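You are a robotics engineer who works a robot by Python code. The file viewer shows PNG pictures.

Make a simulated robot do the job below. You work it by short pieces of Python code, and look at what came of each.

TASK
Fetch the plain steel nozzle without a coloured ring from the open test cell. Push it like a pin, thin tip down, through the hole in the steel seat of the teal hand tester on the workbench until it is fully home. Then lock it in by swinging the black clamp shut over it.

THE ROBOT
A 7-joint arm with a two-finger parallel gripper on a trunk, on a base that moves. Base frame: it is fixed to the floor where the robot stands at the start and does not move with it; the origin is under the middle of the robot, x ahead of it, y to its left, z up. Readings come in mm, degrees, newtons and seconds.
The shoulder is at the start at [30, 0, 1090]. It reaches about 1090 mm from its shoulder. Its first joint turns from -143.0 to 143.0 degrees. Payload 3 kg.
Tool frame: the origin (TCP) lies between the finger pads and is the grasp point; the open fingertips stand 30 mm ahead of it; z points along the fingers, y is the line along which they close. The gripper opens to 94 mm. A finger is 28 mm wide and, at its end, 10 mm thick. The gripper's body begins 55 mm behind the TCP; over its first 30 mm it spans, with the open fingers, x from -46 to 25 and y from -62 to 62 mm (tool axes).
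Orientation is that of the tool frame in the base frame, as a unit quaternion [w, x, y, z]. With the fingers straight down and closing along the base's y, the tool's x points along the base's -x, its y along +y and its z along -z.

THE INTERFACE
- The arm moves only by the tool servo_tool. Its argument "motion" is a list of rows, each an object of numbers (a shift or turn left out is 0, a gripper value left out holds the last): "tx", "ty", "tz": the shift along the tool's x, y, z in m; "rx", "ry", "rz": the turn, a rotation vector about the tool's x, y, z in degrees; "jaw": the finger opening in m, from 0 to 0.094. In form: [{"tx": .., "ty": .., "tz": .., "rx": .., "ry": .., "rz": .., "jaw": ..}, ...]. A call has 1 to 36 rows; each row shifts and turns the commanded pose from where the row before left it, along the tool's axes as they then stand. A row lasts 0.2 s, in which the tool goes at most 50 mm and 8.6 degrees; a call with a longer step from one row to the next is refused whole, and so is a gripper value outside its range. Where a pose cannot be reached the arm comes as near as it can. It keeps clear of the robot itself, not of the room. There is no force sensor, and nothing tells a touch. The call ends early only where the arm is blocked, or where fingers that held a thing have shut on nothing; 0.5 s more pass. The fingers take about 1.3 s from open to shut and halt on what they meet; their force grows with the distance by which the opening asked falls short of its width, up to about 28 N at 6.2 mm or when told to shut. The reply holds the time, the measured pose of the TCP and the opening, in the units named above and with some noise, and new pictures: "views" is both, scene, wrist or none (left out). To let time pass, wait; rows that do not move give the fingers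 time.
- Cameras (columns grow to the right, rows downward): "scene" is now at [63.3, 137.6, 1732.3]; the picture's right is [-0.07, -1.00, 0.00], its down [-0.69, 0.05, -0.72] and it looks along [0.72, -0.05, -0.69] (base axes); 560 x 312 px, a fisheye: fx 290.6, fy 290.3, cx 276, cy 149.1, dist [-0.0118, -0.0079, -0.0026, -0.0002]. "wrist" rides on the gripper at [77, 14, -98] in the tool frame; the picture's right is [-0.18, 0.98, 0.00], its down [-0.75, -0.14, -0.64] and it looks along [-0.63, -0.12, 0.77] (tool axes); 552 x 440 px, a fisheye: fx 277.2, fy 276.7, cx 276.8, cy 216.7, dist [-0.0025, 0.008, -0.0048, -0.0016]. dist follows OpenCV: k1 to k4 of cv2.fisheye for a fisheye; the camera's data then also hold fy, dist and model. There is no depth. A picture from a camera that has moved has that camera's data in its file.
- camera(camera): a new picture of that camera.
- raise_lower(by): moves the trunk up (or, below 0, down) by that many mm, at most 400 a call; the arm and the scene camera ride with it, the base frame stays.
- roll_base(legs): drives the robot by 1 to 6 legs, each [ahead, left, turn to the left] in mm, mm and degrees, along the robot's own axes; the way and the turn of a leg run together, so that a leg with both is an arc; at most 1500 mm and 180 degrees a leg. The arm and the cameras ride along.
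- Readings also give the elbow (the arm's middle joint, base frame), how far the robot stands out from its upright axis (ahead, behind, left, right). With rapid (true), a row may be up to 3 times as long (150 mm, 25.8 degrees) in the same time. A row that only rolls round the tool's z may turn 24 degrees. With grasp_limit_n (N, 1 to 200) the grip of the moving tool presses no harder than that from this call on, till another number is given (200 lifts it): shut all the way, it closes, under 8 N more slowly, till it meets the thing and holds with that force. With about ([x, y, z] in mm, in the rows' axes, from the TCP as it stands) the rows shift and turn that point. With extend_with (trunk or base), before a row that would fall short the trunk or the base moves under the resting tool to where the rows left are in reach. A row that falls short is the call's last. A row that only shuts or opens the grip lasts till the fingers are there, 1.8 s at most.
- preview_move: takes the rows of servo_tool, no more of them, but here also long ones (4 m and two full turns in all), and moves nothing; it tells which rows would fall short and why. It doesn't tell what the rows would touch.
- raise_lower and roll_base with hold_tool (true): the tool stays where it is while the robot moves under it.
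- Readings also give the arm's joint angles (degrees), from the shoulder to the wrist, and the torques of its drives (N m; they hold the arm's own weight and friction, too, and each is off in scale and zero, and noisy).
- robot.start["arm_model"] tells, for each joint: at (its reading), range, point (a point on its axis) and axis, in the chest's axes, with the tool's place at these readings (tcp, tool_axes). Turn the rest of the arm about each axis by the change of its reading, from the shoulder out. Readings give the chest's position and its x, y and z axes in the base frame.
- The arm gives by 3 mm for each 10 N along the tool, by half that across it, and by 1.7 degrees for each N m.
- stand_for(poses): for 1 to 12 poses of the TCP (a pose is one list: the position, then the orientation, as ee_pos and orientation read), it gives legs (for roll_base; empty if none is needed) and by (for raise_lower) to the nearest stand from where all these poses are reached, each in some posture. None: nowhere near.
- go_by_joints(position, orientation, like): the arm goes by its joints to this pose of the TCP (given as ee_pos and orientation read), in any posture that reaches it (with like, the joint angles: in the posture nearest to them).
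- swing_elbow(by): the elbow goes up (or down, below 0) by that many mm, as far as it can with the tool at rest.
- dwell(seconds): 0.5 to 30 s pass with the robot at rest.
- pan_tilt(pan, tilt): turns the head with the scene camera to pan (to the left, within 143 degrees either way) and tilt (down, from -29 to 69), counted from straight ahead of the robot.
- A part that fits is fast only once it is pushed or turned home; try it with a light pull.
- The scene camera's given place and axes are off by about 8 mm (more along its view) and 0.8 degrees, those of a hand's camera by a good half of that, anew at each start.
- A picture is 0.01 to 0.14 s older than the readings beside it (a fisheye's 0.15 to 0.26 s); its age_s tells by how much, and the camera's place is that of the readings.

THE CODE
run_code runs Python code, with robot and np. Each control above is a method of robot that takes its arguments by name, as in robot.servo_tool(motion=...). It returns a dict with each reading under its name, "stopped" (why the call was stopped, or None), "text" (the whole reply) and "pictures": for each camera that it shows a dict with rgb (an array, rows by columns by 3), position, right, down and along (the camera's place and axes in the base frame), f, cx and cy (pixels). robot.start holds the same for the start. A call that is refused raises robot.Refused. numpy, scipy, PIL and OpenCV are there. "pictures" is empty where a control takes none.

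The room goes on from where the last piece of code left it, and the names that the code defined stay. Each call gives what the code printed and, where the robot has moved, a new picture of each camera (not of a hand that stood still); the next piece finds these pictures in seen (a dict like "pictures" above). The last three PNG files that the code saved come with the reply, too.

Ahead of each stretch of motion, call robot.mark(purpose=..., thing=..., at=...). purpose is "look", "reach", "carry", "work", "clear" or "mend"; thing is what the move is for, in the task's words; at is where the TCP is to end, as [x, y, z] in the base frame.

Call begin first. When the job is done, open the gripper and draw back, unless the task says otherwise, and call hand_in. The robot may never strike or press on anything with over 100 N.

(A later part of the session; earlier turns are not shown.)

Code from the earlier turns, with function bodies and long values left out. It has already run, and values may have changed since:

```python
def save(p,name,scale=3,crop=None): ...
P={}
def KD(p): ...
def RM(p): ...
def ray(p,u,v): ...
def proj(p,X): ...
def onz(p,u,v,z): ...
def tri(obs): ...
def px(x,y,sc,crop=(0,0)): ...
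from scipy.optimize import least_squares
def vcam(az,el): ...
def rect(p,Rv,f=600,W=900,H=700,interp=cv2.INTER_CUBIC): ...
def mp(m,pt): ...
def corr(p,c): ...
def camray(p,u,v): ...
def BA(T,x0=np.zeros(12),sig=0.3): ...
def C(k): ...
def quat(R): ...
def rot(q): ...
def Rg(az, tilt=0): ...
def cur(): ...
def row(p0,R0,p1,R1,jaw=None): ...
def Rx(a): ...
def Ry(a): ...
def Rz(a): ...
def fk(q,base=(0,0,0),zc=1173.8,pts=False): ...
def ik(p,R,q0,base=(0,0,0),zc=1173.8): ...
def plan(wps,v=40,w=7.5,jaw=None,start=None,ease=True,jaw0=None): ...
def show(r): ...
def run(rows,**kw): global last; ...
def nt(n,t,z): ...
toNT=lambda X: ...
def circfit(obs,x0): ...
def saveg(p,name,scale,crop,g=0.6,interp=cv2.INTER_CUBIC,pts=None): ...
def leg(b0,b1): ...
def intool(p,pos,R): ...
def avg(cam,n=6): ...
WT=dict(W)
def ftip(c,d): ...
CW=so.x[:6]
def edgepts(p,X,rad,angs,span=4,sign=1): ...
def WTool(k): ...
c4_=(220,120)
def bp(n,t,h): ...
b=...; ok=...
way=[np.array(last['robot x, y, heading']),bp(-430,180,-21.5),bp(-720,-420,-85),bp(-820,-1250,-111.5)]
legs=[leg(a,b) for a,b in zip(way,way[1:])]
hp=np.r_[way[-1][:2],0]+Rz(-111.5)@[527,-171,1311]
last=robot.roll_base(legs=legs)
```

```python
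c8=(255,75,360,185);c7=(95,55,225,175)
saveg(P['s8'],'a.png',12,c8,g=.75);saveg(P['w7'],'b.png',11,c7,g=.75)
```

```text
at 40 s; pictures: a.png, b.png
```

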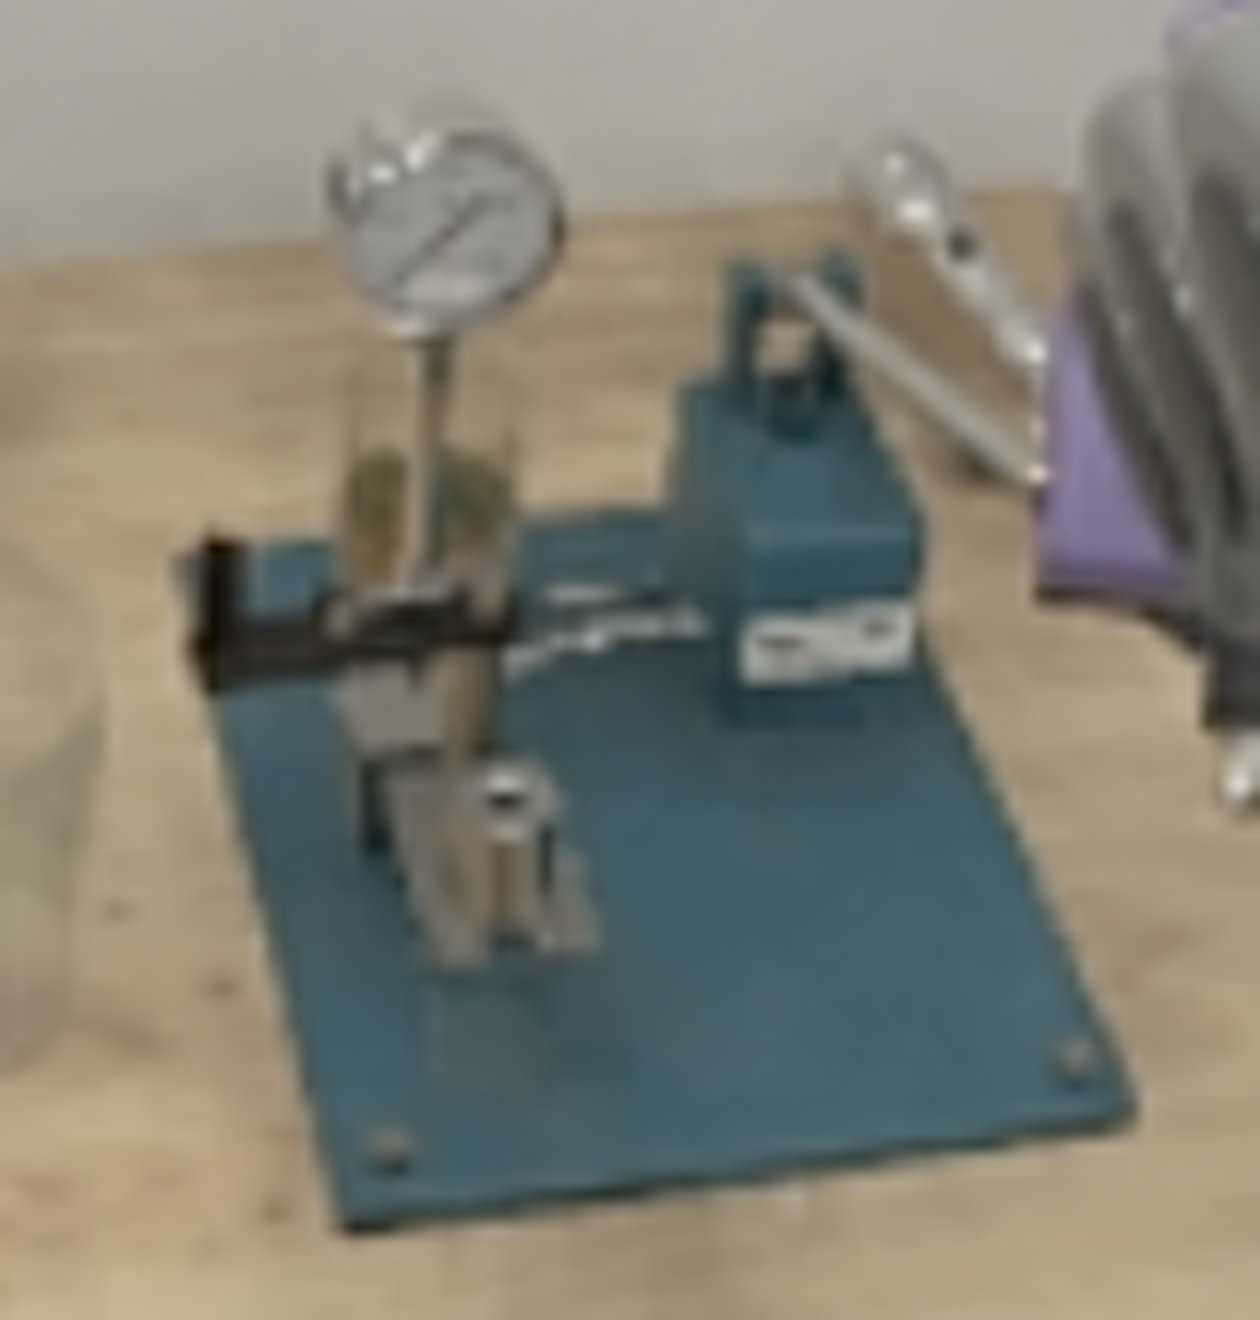

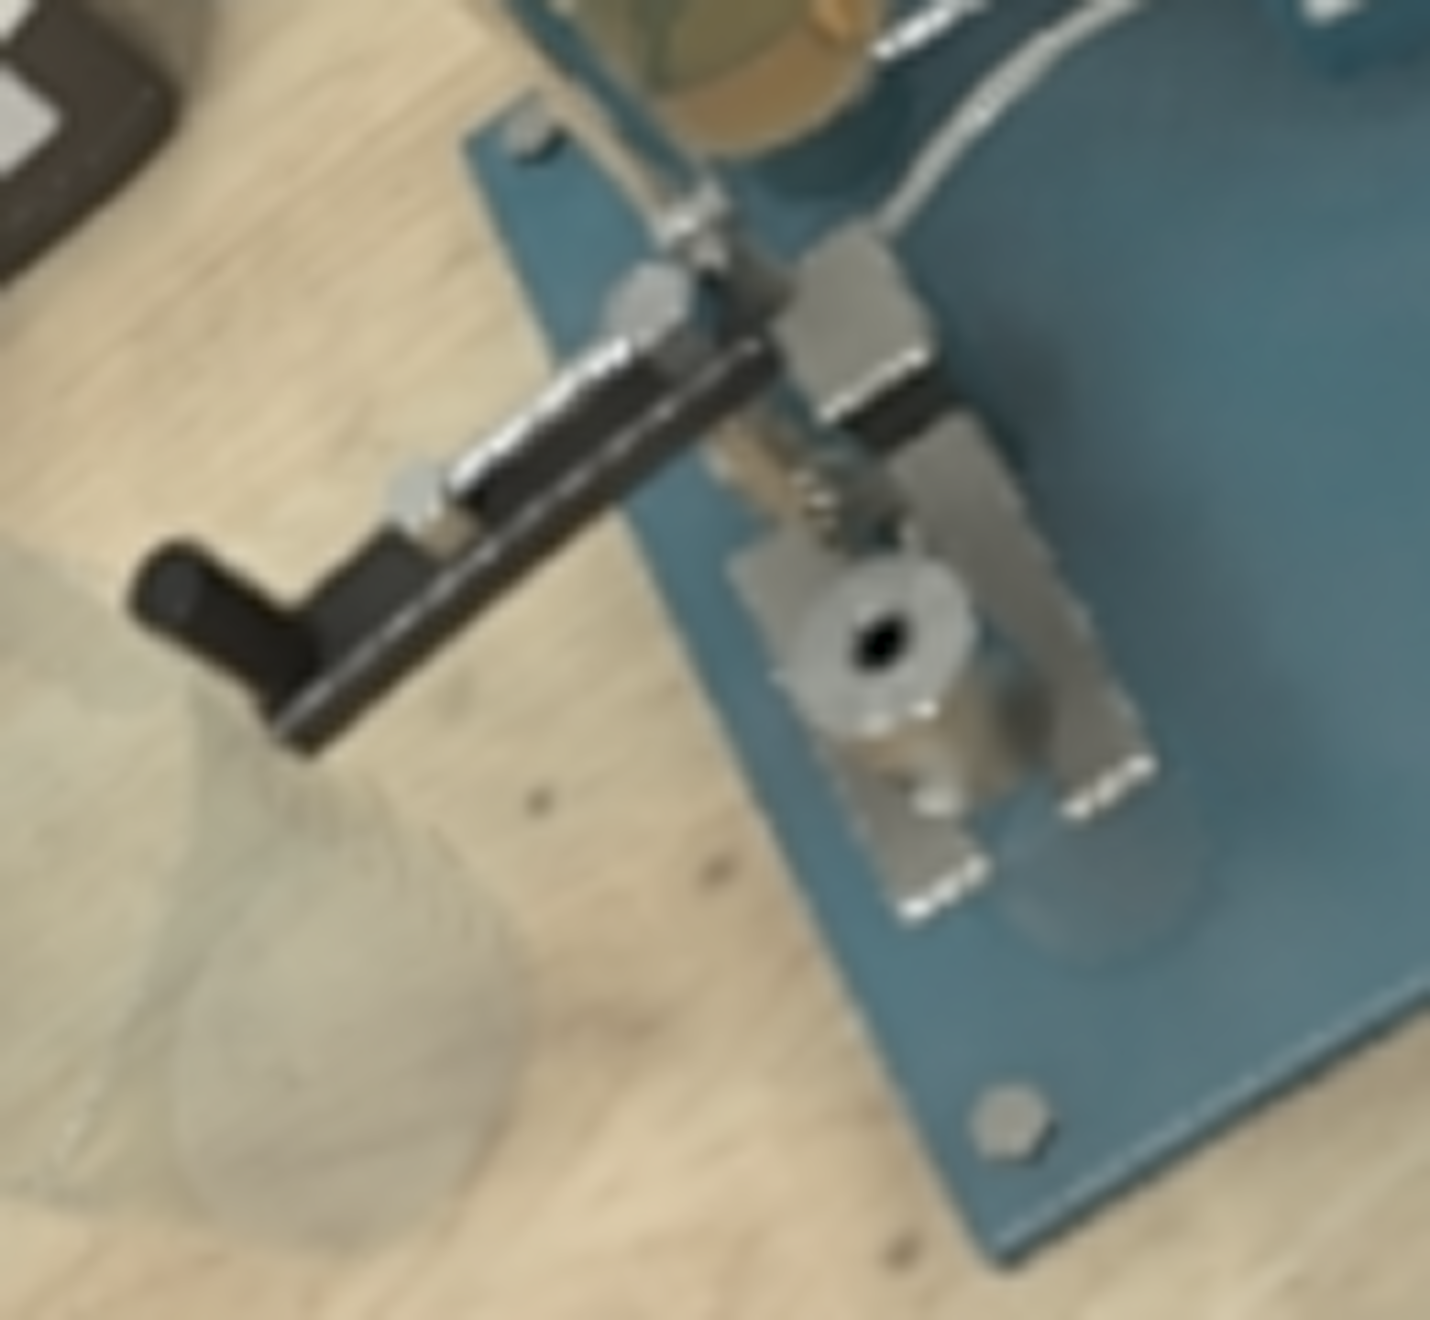

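```python
B0=np.array([-1219.9,-861.9,0]);RB=Rz(-111.7)
toB=lambda X:RB.T@(np.array(X)-B0)
frB=lambda *X:RB@np.array(X,float).ravel()+B0
pts=dict(hole=((505,798),(877,644)),boltL=((388,1143),(1010,1120)),boltB=None,knob=((220,548),(172,583)),prL=((462,965),(944,890)),prR=((568,945),(1108,790)),pivot=((450,585),(648,297)),nut=((340,603),(415,490)),corner=((343,1220),(997,1255)),barend=((200,672),(275,728)))
for n,v in pts.items():
    if v:
        X,e=tri([(C('s8'),*px(*v[0],12,c8)),(C('w7'),*px(*v[1],11,c7))]);print(n,toB(X),e)
for n,a,b in [('boltR',px(1075,1056,12,c8),px(704,254,2.5)),('gauge',px(452,233,12,c8),px(304,89,2.5)),('lever0',px(795,283,12,c8),px(500,2,2.5)),('blue',px(688,568,3),px(297,583,2.5))]:
    X,e=tri([(C('s8'),*a),(C('w7'),*b)]);print(n,toB(X),e)
X,e=tri([(C('s2'),*px(1080,207,14,(185,55))),(C('w7'),*px(700,182,2.5))]);print('leverend',toB(X),e)
print('jug',toB(onz(C('w7'),*px(350,1060,11,c7),880)))
print(toB(last['ee_pos']))
```

```text
hole [ 784.    -95.27 1022.13] [array([0.3, 0.3]), array([-0.8, -0.3])]
boltL [747.37 -56.78 914.11] [array([0.4, 0.4]), array([-0.9, -0.3])]
knob [ 825.33  -16.61 1092.76] [array([0.4, 0.9]), array([-1.6, -1. ])]
prL [762.16 -79.04 976.76] [array([0.1, 0.1]), array([-0.2, -0.1])]
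prR [ 759.33 -111.56  982.  ] [array([0.3, 0.2]), array([-0.7, -0.2])]
pivot [ 849.99  -91.63 1049.54] [array([0.3, 0.5]), array([-1. , -0.6])]
nut [ 826.12  -51.43 1069.72] [array([0.1, 0.1]), array([-0.3, -0.2])]
corner [731.01 -39.6  899.8 ] [array([0.3, 0.3]), array([-0.8, -0.2])]
barend [ 817.83   -8.9  1054.39] [array([0.2, 0.5]), array([-0.9, -0.5])]
boltR [ 742.72 -280.59  919.61] [array([-0.1, -0. ]), array([0.1, 0. ])]
gauge [ 891.15  -96.29 1150.25] [array([0.2, 0.8]), array([-1.2, -1.3])]
lever0 [ 967.24 -236.61 1063.52] [array([0.5, 1. ]), array([-1.8, -1.4])]
blue [691.28 163.44 914.46] [array([0.4, 0.5]), array([-0.9, -0.3])]
leverend [ 664.62 -246.98 1172.  ] [array([-0.5,  0. ]), array([ 3.7, -0.3])]
jug [862.75  75.72 880.  ]
[ 528.39 -170.51 1311.5 ]
at 40 s; pictures: none, as the robot has not moved
```

```python
HEAD=np.array([4.6,0,23.5]);NA=np.array([np.cos(np.radians(5.1)),0,np.sin(np.radians(5.1))]);TIP=HEAD-56*NA
for zc in (1020,1050,1080):
  for yaw in (5,10,14):
    R=Rg(yaw,-95.1);o=[]
    for tip in ([680,-130,1060],[784,-95,1030],[784,-95,990]):
        q,e=ik(np.array(tip)-R@TIP,R,np.array([18,15,0,25,-25,-20,-160.]),(0,0,0),zc);o.append((q.round(0),round(e,1)))
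    print(zc,yaw,o)
R=Rg(12,-95.1);q1,e=ik(np.array([690,-135,1060])-R@TIP,R,np.array([18,15,0,25,-25,-20,-160.]),(0,0,0),1025);q0=np.array(last['joint angles'])
for u in np.linspace(0,1,6):
    p_,R_=fk(q0+(q1-q0)*u,(0,0,0),1025);print(p_,p_+R_@TIP,p_+R_@[90,14,-98],p_+R_@[0,70,-60])
```

```text
1020 5 [(array([  25.,   11.,   -1.,   33.,  -29.,  -28., -172.]), np.float64(0.0)), (array([  15.,   15.,   -0.,   28.,  -21.,  -24., -172.]), np.float64(0.0)), (array([  16.,   17.,   -2.,   28.,  -18.,  -26., -172.]), np.float64(0.0))]
1020 10 [(array([  28.,   11.,   -0.,   33.,  -38.,  -28., -170.]), np.float64(0.0)), (array([  18.,   16.,   -0.,   27.,  -29.,  -24., -168.]), np.float64(0.0)), (array([  18.,   17.,   -0.,   27.,  -29.,  -26., -170.]), np.float64(0.0))]
1020 14 [(array([  30.,   12.,   -0.,   32.,  -44.,  -27., -167.]), np.float64(0.0)), (array([  20.,   16.,   -0.,   26.,  -35.,  -24., -165.]), np.float64(0.0)), (array([  20.,   18.,   -0.,   26.,  -35.,  -26., -167.]), np.float64(0.0))]
1050 5 [(array([  25.,   12.,   -3.,   34.,  -26.,  -30., -172.]), np.float64(0.0)), (array([  16.,   17.,   -1.,   28.,  -19.,  -26., -172.]), np.float64(0.0)), (array([  17.,   18.,   -3.,   27.,  -16.,  -27., -172.]), np.float64(0.0))]
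1050 10 [(array([  28.,   13.,   -1.,   33.,  -37.,  -29., -172.]), np.float64(0.0)), (array([  18.,   17.,   -0.,   27.,  -29.,  -25., -170.]), np.float64(0.0)), (array([  18.,   19.,   -0.,   27.,  -28.,  -27., -172.]), np.float64(0.0))]
1050 14 [(array([  30.,   13.,   -0.,   32.,  -44.,  -28., -170.]), np.float64(0.0)), (array([  20.,   17.,   -0.,   26.,  -35.,  -25., -167.]), np.float64(0.0)), (array([  20.,   19.,   -0.,   26.,  -35.,  -26., -169.]), np.float64(0.0))]
1080 5 [(array([  25.,   14.,   -4.,   34.,  -24.,  -31., -172.]), np.float64(0.0)), (array([  17.,   18.,   -3.,   27.,  -17.,  -27., -172.]), np.float64(0.0)), (array([  18.,   20.,   -5.,   27.,  -14.,  -28., -172.]), np.float64(0.0))]
1080 10 [(array([  29.,   14.,   -3.,   33.,  -34.,  -31., -172.]), np.float64(0.0)), (array([  18.,   18.,   -0.,   27.,  -28.,  -26., -171.]), np.float64(0.0)), (array([  19.,   20.,   -2.,   26.,  -26.,  -28., -172.]), np.float64(0.0))]
1080 14 [(array([  31.,   14.,   -1.,   32.,  -43.,  -30., -172.]), np.float64(0.0)), (array([  20.,   19.,   -0.,   26.,  -35.,  -26., -168.]), np.float64(0.0)), (array([  20.,   20.,   -0.,   25.,  -34.,  -27., -170.]), np.float64(0.0))]
[ 529.99 -168.65 1161.6 ] [ 504.45 -162.15 1113.98] [ 530.99 -173.02 1295.31] [ 468.05 -214.88 1211.85]
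[ 587.56 -174.18 1144.76] [ 569.67 -172.99 1093.37] [ 566.83 -174.32 1276.93] [ 525.28 -227.57 1186.84]
[ 631.45 -170.52 1129.26] [ 622.63 -172.42 1075.58] [ 588.64 -172.53 1256.  ] [ 571.17 -232.09 1162.05]
[ 659.88 -160.49 1116.94] [ 661.19 -162.72 1062.58] [ 595.68 -170.26 1233.91] [ 603.62 -230.16 1138.89]
[ 671.9  -148.49 1109.88] [ 683.84 -148.28 1056.78] [ 588.15 -170.4  1211.89] [ 621.27 -224.98 1119.13]
[ 667.5  -139.78 1109.33] [ 690. -135. 1060.] [ 567.11 -175.43 1190.26] [ 623.6  -220.68 1104.  ]
at 40 s; pictures: none, as the robot has not moved
```

```python
s8=C('s8');w7=C('w7')
nrm=np.cross(ray(s8,*px(795,283,12,c8)),ray(s8,*px(1038,478,12,c8)))
for uv in [(700,182),(610,97)]:
    d=ray(w7,*px(*uv,2.5));X=w7['position']+d*(nrm@(s8['position']-w7['position']))/(nrm@d);print(toB(X),np.linalg.norm(X-w7['position']))
s2=C('s2')
for n,X,uv in [('gauge',frB(891,-96,1150),(668,188)),('lever0',frB(967,-237,1063),(835,287)),('knob',frB(825,-17,1093),(578,335)),('end',frB(690,-250,1130),(1080,207))]:print(n,proj(s2,X)-px(*uv,14,(185,55)))
```

```text
[ 662.44 -241.39 1179.03] 302.0106661666556
[ 751.36 -239.15 1146.97] 376.1246466515235
gauge [0.2  0.17]
lever0 [ 0.96 -1.43]
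knob [ 0.48 -0.22]
end [-1.53  4.37]
at 40 s; pictures: none, as the robot has not moved
```

```python
R=Rg(14,-95.1);pB=np.array([680,-52,1050])-R@TIP
q1,e=ik(pB,R,np.array([18,15,0,25,-25,-20,-160.]),(0,0,0),1025);print(q1,e)
dm=1e9
for u in np.linspace(0,1,21):
    p_,R_=fk(q0+(q1-q0)*u,(0,0,0),1025)
    for c in ([25,70,-55],[-46,70,-55],[14,25,30],[95,35,-85]):dm=min(dm,np.linalg.norm(p_+R_@c-[660,-241,1179]))
print(dm)
if dm>60 and e<1:
    robot.mark(purpose="carry",thing="plain steel nozzle",at=frB(pB).tolist())
    last=robot.raise_lower(by=-150);show(last)
    P['s9']=avg('scene');P['w8']=avg('wrist')
    last=robot.go_by_joints(position=frB(pB).tolist(),orientation=[float(v) for v in quat(RB@R)],like=q1.tolist());show(last)
    P['s10']=avg('scene');P['w9']=avg('wrist');save(P['w8'],'a.png',2.5);save(P['w9'],'b.png',2.5);save(P['s10'],'c.png',3)
    print(toB(last['ee_pos']),pB)
```

```text
[  20.01   11.21   -1.57   33.85  -31.85  -29.08 -172.  ] 0.00012817134726812344
82.4785097985912
stopped None
time_s 42.3
ee_pos [-1572.3, -1291.5, 1160.6]
orientation [-0.341, -0.377, 0.854, -0.106]
opening 15.4
joint angles [14.2, 1.1, 0.1, 29.0, -24.7, 7.1, -153.8]
joint torques [-0.3, -9.83, -0.65, -10.29, -0.15, -0.56, -0.05]
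robot x, y, heading [-1220.0, -861.8, -111.7]
stands out [565.0, 292.0, 260.0, 269.0]
chest position [-1220.9, -862.1, 1026.4]
stopped None
time_s 45.6
ee_pos [-1514.9, -1452.9, 1098.3]
orientation [0.556, 0.443, -0.508, 0.487]
opening 15.4
joint angles [20.2, 11.0, -8.0, 34.1, -23.4, -30.7, -163.8]
joint torques [-0.77, -13.98, 2.55, -7.72, 0.42, -1.04, -0.08]
robot x, y, heading [-1220.0, -861.7, -111.7]
stands out [694.0, 292.0, 260.0, 269.0]
chest position [-1221.2, -862.1, 1024.1]
[ 658.19  -55.57 1098.3 ] [ 657.69  -57.56 1099.33]
at 46 s; pictures: scene, wrist, a.png, b.png, c.png
```

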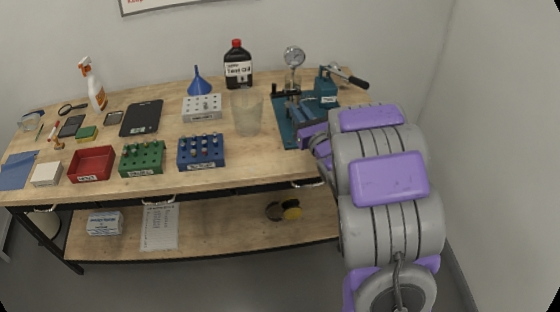

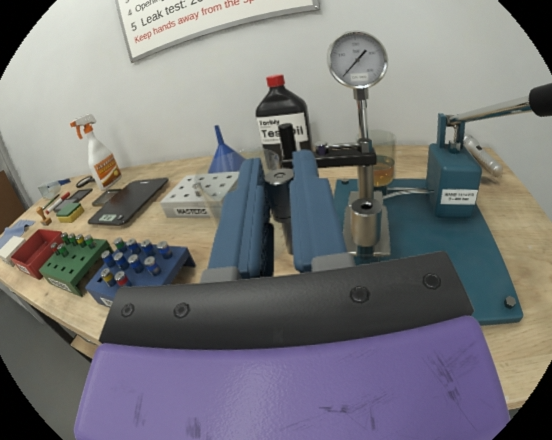

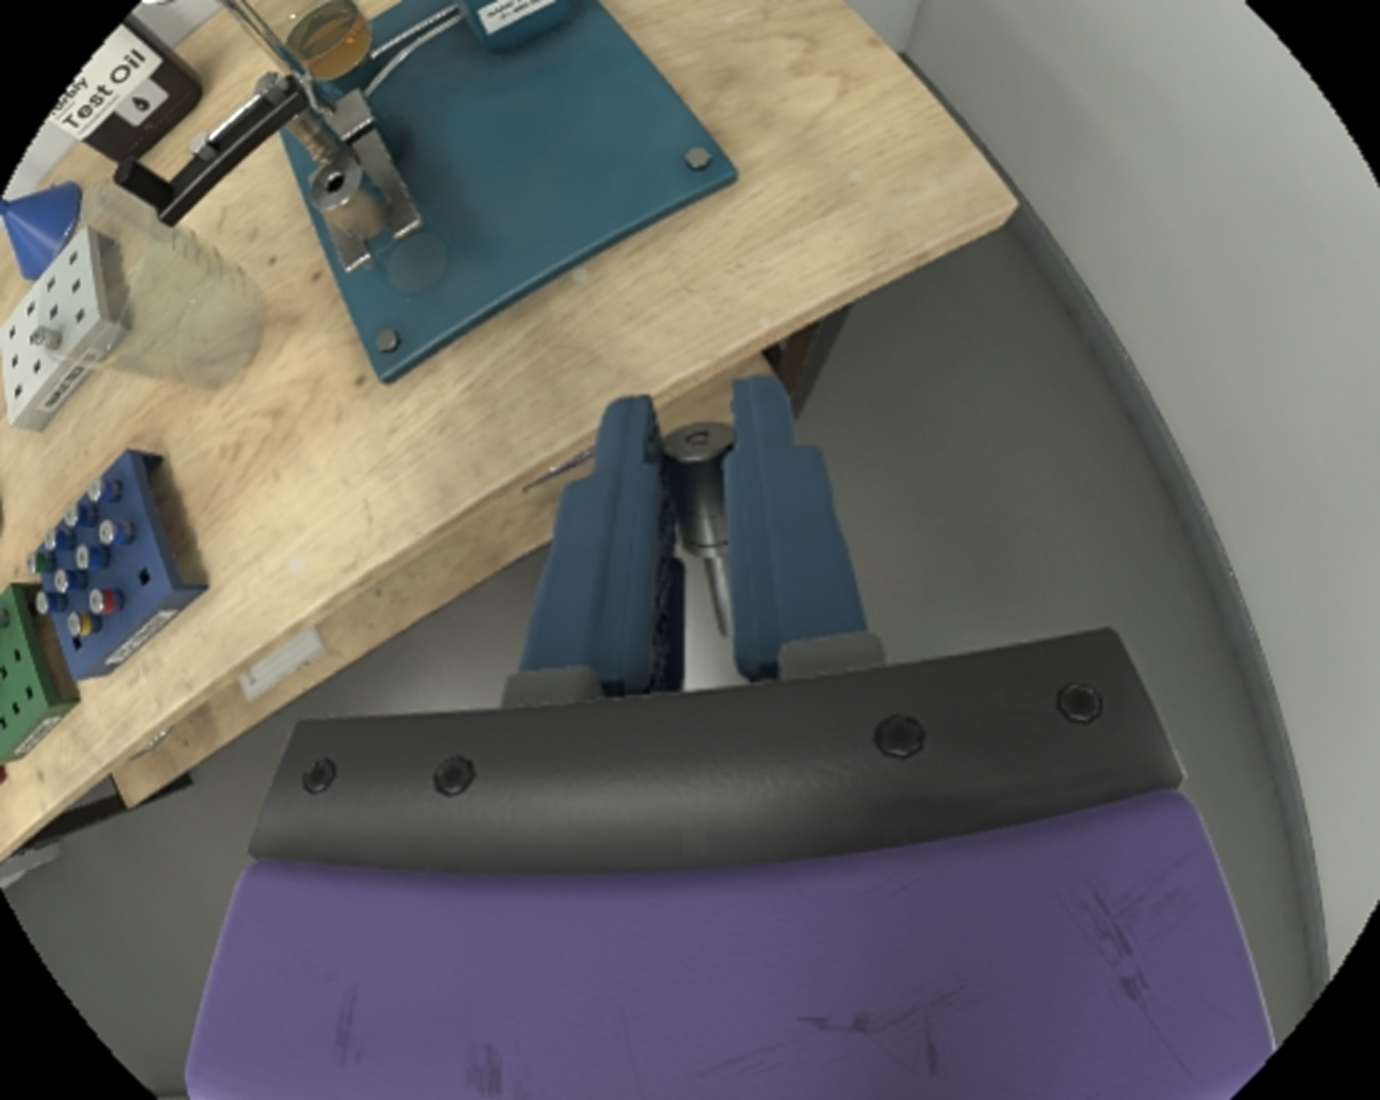

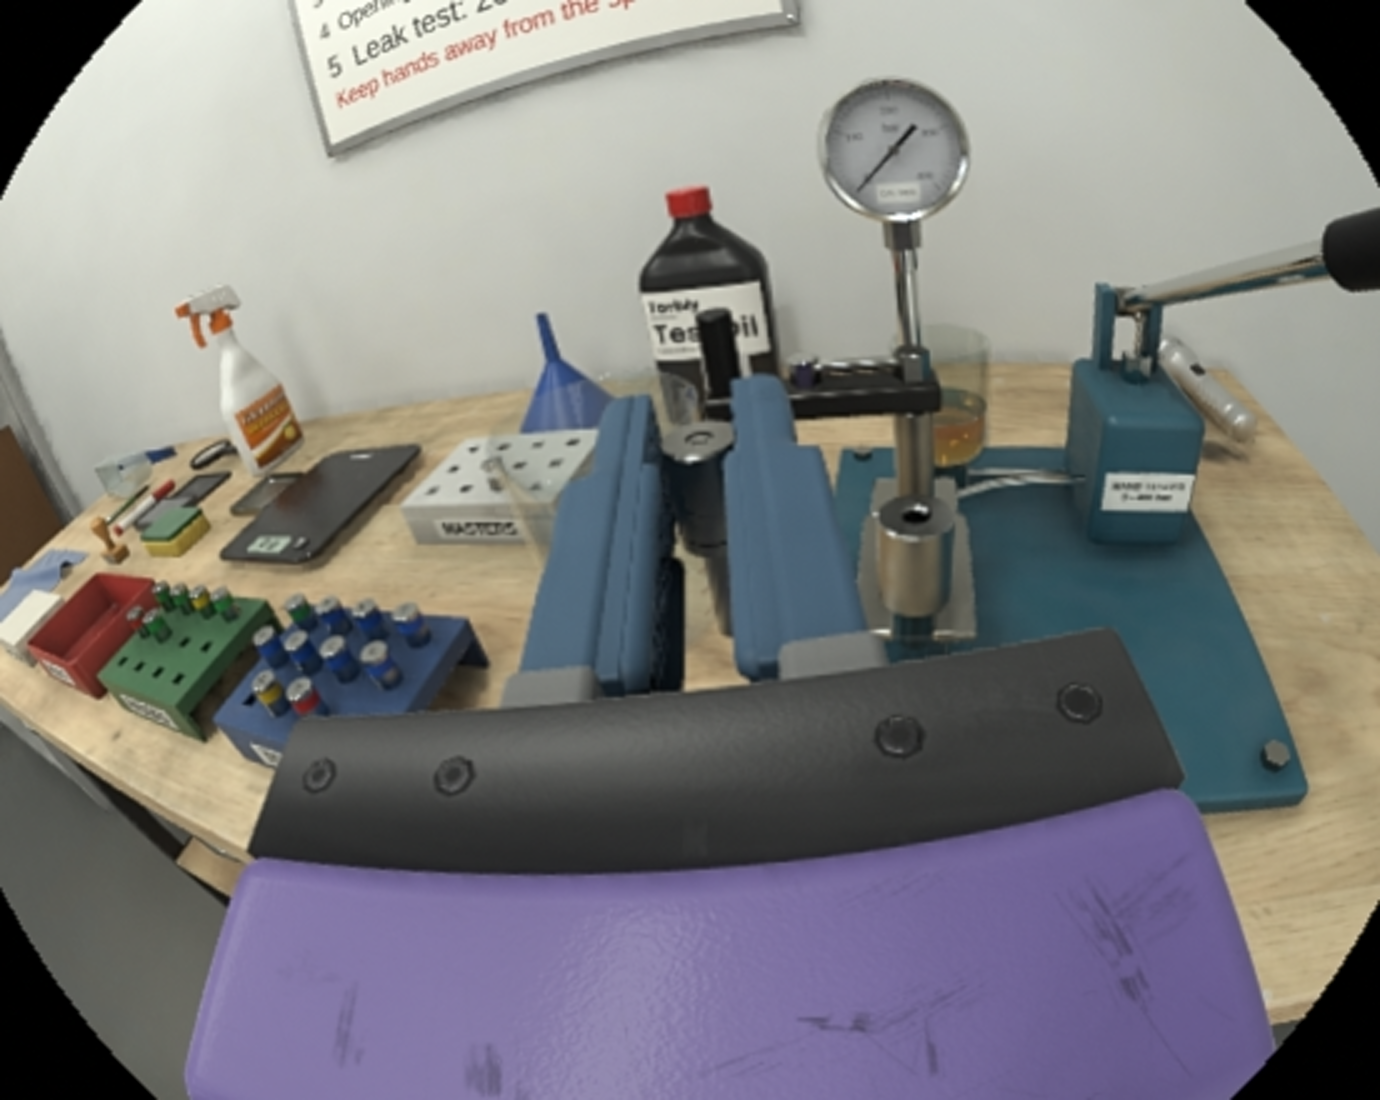

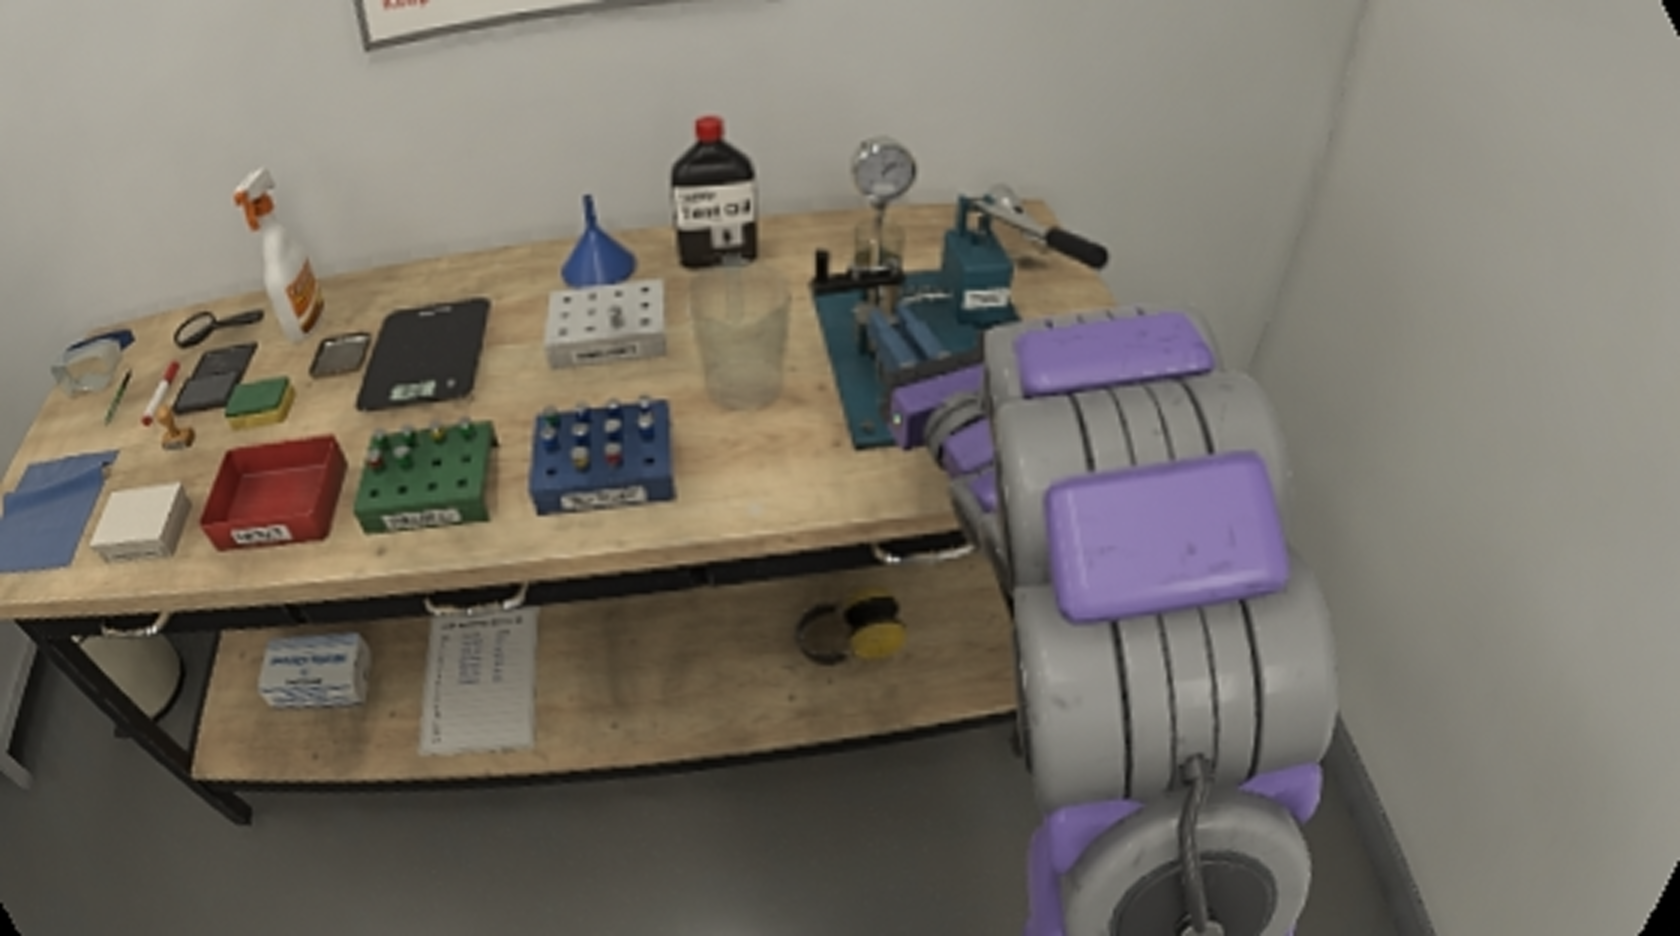

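```python
c9=(300,125,420,265);c8w=(35,15,185,150)
saveg(P['w9'],'a.png',10,c9,g=.75);saveg(P['w8'],'b.png',10,c8w,g=.75)
saveg(P['s9'],'c.png',12,(255,40,360,155),g=.75)
```

```text
at 46 s; pictures: a.png, b.png, c.png
```

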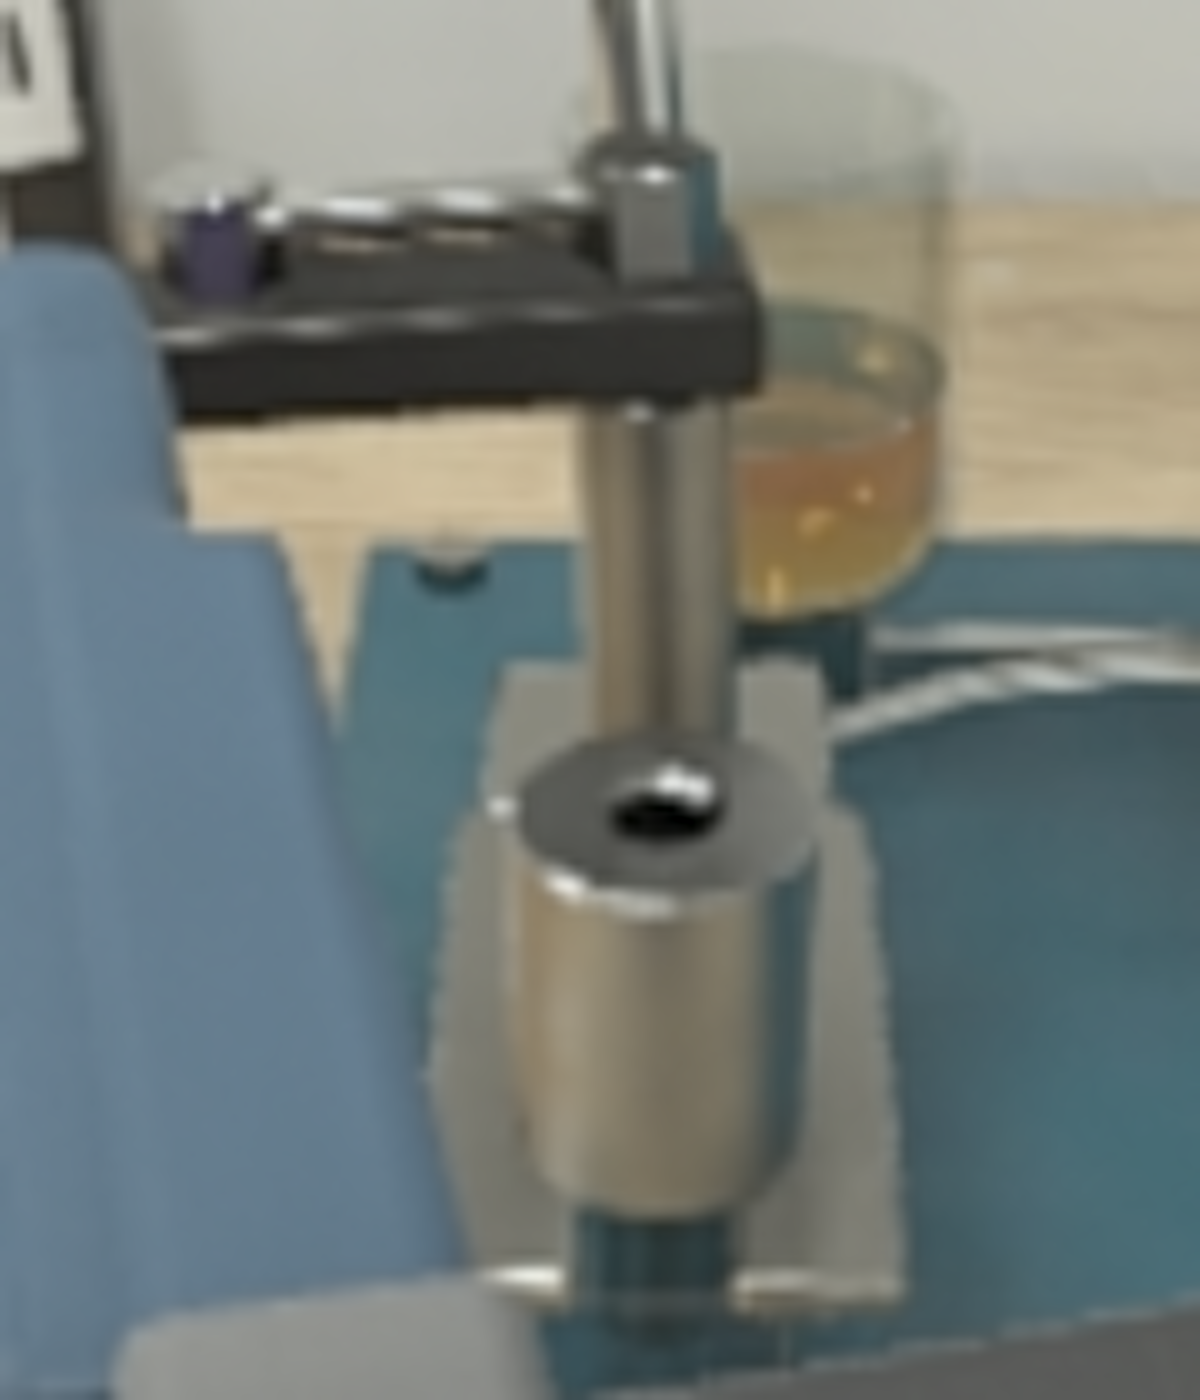

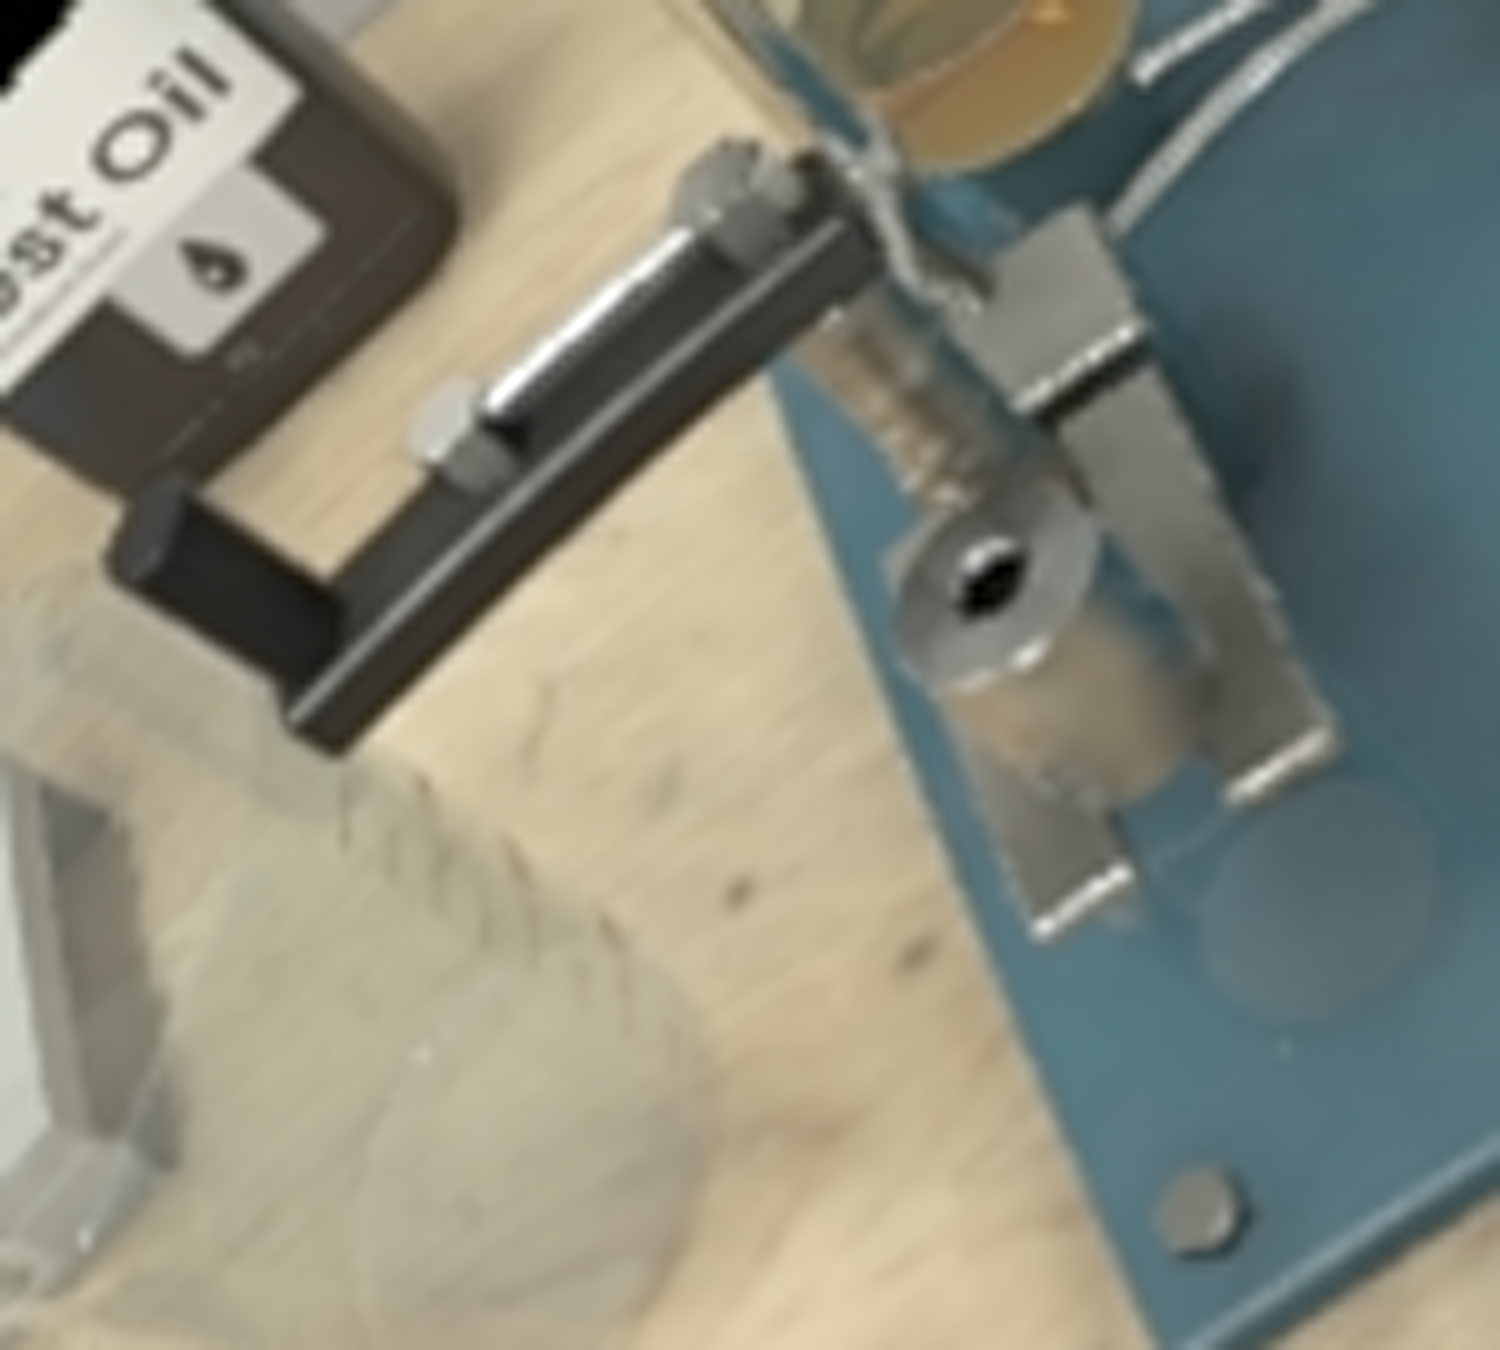

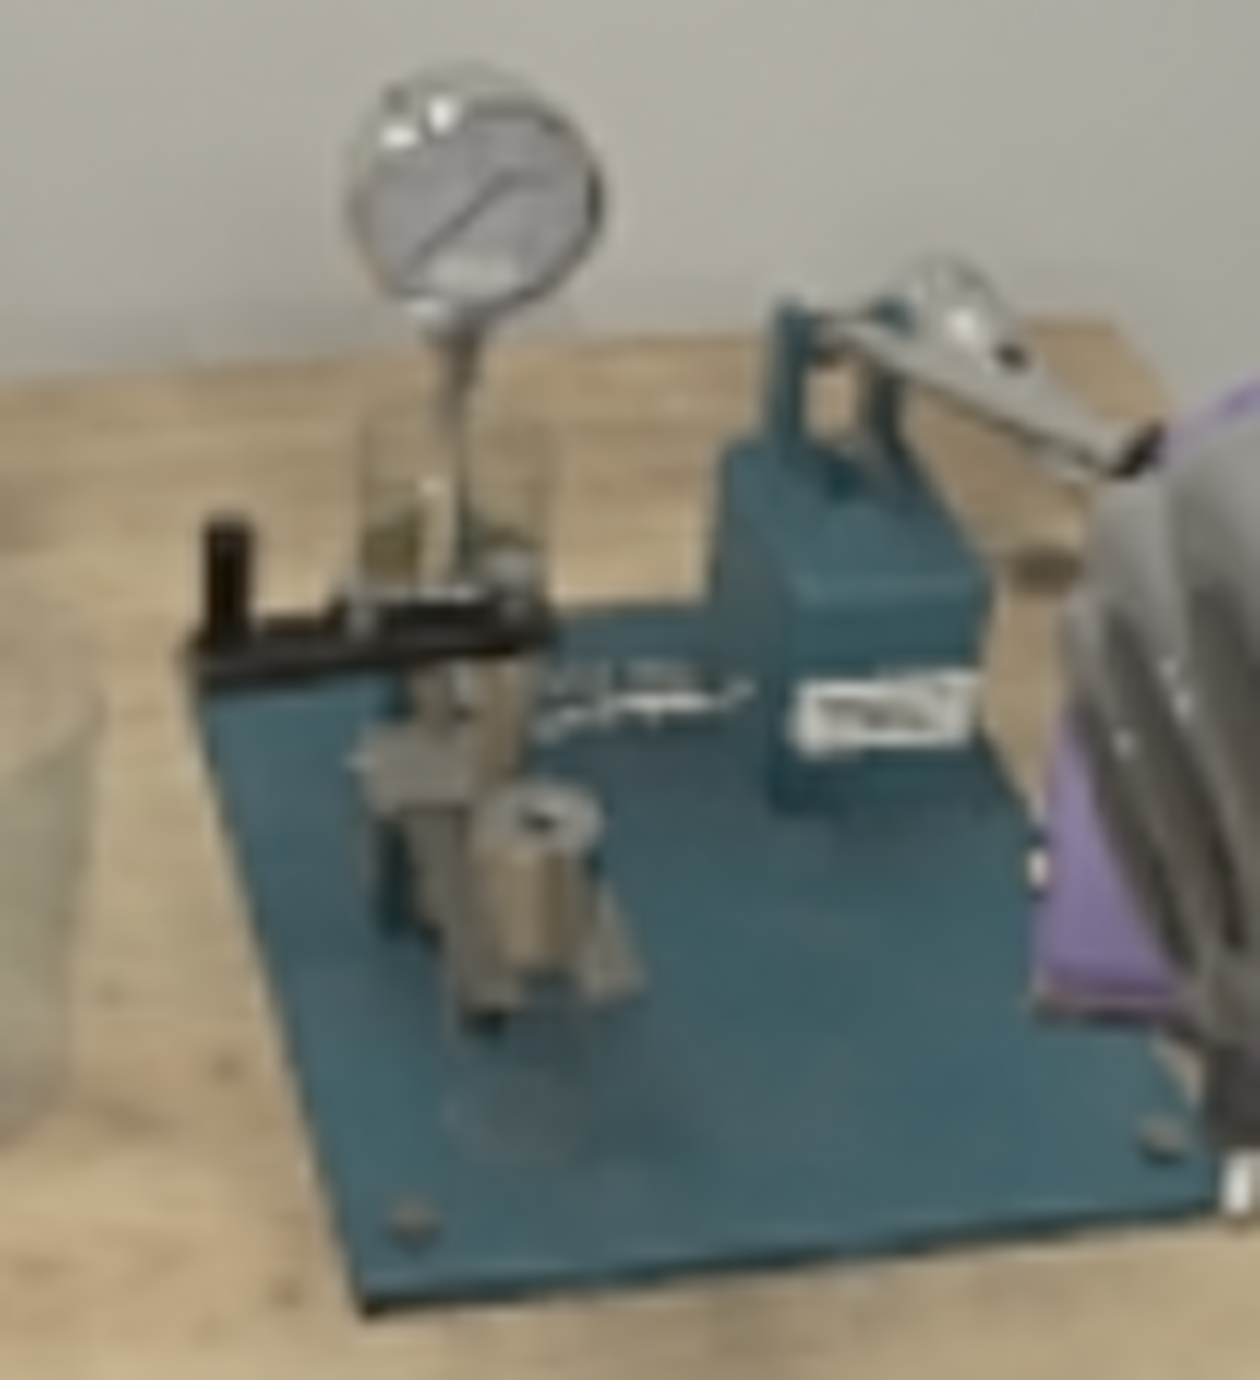

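```python
c9s=(255,40)
Z=dict(w7=lambda x,y:px(x,y,11,c7),w8=lambda x,y:px(x,y,10,c8w),w9=lambda x,y:px(x,y,10,c9),s8=lambda x,y:px(x,y,12,c8),s9=lambda x,y:px(x,y,12,c9s))
O={}
def add(n,**kw):
    for k,v in kw.items():
        O.setdefault(n,{})[k]=Z[k](*v) if len(v)==2 else px(*v)
add('hole',w7=(878,642),w8=(992,578),w9=(667,806),s8=(505,795),s9=(540,820))
add('pivot',w7=(648,297),w8=(717,186),w9=(646,158),s9=(508,562))
add('nut',w7=(415,490),w8=(445,420),w9=(207,185))
add('knob',w7=(165,580),w8=(145,528),w9=(713,316,2.5),s9=(228,525),s8=(222,548))
add('boltL',w7=(1008,1120),w8=(1195,1208),s8=(388,1140),s9=(412,1218))
add('boltR',w7=(704,254,2.5),w8=(697,157,2.5),w9=(1277,753,2.5),s8=(1075,1056),s9=(1163,1137))
add('boltBL',w7=(531,128),w9=(450,548))
add('pRo',w7=(1155,762),w8=(1335,733),w9=(905,1283))
add('pRi',w7=(1063,815),w8=(1230,800),w9=(735,1280))
add('pLi',w7=(990,862),w8=(1130,872),w9=(568,1277))
add('pLo',w7=(900,915),w8=(1035,938))
add('gauge',w7=(304,89,2.5),w9=(894,148,2.5),s9=(483,207),s8=(452,233))
add('blk',w7=(868,222),w8=(1088,202),w9=(822,657))
add('red',w7=(222,595,2.5),w8=(96,602,2.5),w9=(300,689,2.5))
add('yel',w7=(198,613,2.5),w8=(74,625,2.5),w9=(264,682,2.5))
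add('b1',w7=(231,539,2.5),w8=(107,531,2.5),w9=(374,650,2.5))
add('b2',w7=(218,504,2.5),w8=(96,492,2.5),w9=(405,611,2.5))
add('k1',w7=(716,870),w8=(915,953),s8=(222,985),s9=(228,1063))
add('k2',w7=(540,800),w8=(740,890),s8=(118,908))
add('spot',w7=(826,264,2.5),w8=(856,176,2.5))
add('spot2',w7=(391,565,2.5),w8=(296,566,2.5))
def BA2(O,verbose=True):
    ks=sorted({k for o in O.values() for k in o});ns=list(O)
    Cs={k:C(k) for k in ks}
    for k in ks: Cs[k]={a:b for a,b in Cs[k].items()}
    X0=np.array([tri([(Cs[k],*uv) for k,uv in O[n].items()])[0] for n in ns])
    idx={k:[i for i,n in enumerate(ns) if k in O[n]] for k in ks};uv={k:np.array([O[ns[i]][k] for i in idx[k]]) for k in ks}
    def f(x):
        c=x[:6*len(ks)].reshape(-1,6);X=X0+x[6*len(ks):].reshape(-1,3)
        o=np.concatenate([((proj(corr(Cs[k],c[j]),X[idx[k]])-uv[k])/.3).ravel() for j,k in enumerate(ks)])
        o=np.sign(o)*np.sqrt(8*(np.sqrt(1+o*o/4)-1)+1e-18)
        return np.r_[o,(c/np.array([.25,.25,.25,1.5,1.5,1.5])).ravel()]
    so=least_squares(f,np.zeros(6*len(ks)+X0.size),diff_step=None,jac='3-point')
    c=so.x[:6*len(ks)].reshape(-1,6);X=X0+so.x[6*len(ks):].reshape(-1,3)
    Q={k:corr(Cs[k],c[j]) for j,k in enumerate(ks)}
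    if verbose:
        for j,k in enumerate(ks):print(k,c[j],np.abs(proj(Q[k],X[idx[k]])-uv[k]).max().round(2))
    return Q,dict(zip(ns,X))
Q,XM=BA2(O)
for n in XM:print(n,toB(XM[n]))
print('seat dia',np.linalg.norm(onz(Q['w9'],*Z['w9'](515,815),XM['hole'][2])-onz(Q['w9'],*Z['w9'](820,815),XM['hole'][2])),'hole',np.linalg.norm(onz(Q['w9'],*Z['w9'](610,810),XM['hole'][2])-onz(Q['w9'],*Z['w9'](724,810),XM['hole'][2])))
WC=corr(WT,CW)
def toolpose(q):
    R=RM(q)@RM(WC).T;return q['position']-R@WC['position'],R
pv_,Rv_=toolpose(Q['w9']);print(toB(pv_),toB(last['ee_pos']),RB.T@Rv_@NA)
for z in (22,23.5,25):print(onz(WC,*px(479,447,8,c4_),z))
```

```text
s8 [-0.22 -0.08 -0.03 -0.2   0.68  0.14] 0.27
s9 [-0.33 -0.13 -0.18 -0.3   0.8   0.61] 0.54
w7 [ 0.16 -0.16  0.09  1.23 -0.63 -0.45] 0.49
w8 [ 0.22 -0.15  0.12 -0.6  -0.13 -1.98] 0.75
w9 [-0.35 -0.03  0.16 -0.21  0.56  0.76] 0.34
hole [ 793.79  -96.   1008.78]
pivot [ 841.13  -95.77 1059.69]
nut [ 836.15  -49.43 1060.45]
knob [ 833.52  -14.76 1083.88]
boltL [754.18 -55.64 901.13]
boltR [ 753.27 -285.88  900.4 ]
boltBL [1042.66  -54.97  902.41]
pRo [ 767.27 -121.44  968.8 ]
pRi [ 768.39 -103.78  967.92]
pLi [768.85 -86.68 967.28]
pLo [772.05 -68.52 963.12]
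gauge [ 900.56  -96.44 1141.7 ]
blk [ 917.93 -120.23  951.46]
red [714.22 220.95 949.28]
yel [715.4  259.65 946.91]
b1 [750.35 185.22 950.31]
b2 [785.57 187.05 948.43]
k1 [851.57 -18.98 878.71]
k2 [893.16  10.49 878.86]
spot [ 702.45 -378.45  876.51]
spot2 [666.55  83.7  880.11]
seat dia 30.94913075374352 hole 11.587464367532824
[ 657.78  -57.78 1097.14] [ 658.19  -55.57 1098.3 ] [ 0. -0.  1.]
[ 5.83  0.43 22.  ]
[ 4.93  0.27 23.5 ]
[ 4.03  0.11 25.  ]
at 46 s; pictures: none, as the robot has not moved
```

```python
HEAD=np.array([4.9,0.2,23.5]);TIP=HEAD-56*NA
RI=RB@Rg(14,-95.1);H=XM['hole']
tgt=H+[0,0,12]-RI@TIP+RI[:,1]*2
mid=tgt+RB@[-30,10,12]
rows,pp,RR=plan([(mid,RI),(tgt,RI)],v=20)
pv=robot.preview_move(motion=rows)['text'];print(pv)
if 'every row' in pv:
    robot.mark(purpose="carry",thing="plain steel nozzle",at=tgt.tolist())
    run(rows);print(toB(tgt),toB(last['ee_pos']))
    P['w10']=avg('wrist');P['s11']=avg('scene')
    saveg(C('w10'),'a.png',3,(0,0,552,330),g=.8,pts=list(XM.values()))
    saveg(C('w10'),'b.png',12,(240,160,330,285),g=.7,pts=[H])
    saveg(C('s11'),'c.png',14,(260,70,330,140),g=.7)
```

```text
every row is in reach
stopped None
time_s 47.6
ee_pos [-1601.1, -1538.0, 1069.4]
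orientation [0.556, 0.443, -0.507, 0.488]
opening 15.4
joint angles [32.0, 16.5, -16.8, 25.1, -16.3, -25.9, -152.7]
joint torques [-1.65, -15.59, 6.54, -8.93, 0.87, -0.99, -0.2]
robot x, y, heading [-1220.0, -861.8, -111.7]
stands out [807.0, 292.0, 260.0, 269.0]
chest position [-1221.7, -862.4, 1023.6]
[ 771.94 -103.3  1069.81] [ 769.13 -104.2  1069.4 ]
at 48 s; pictures: scene, wrist, a.png, b.png, c.png
```

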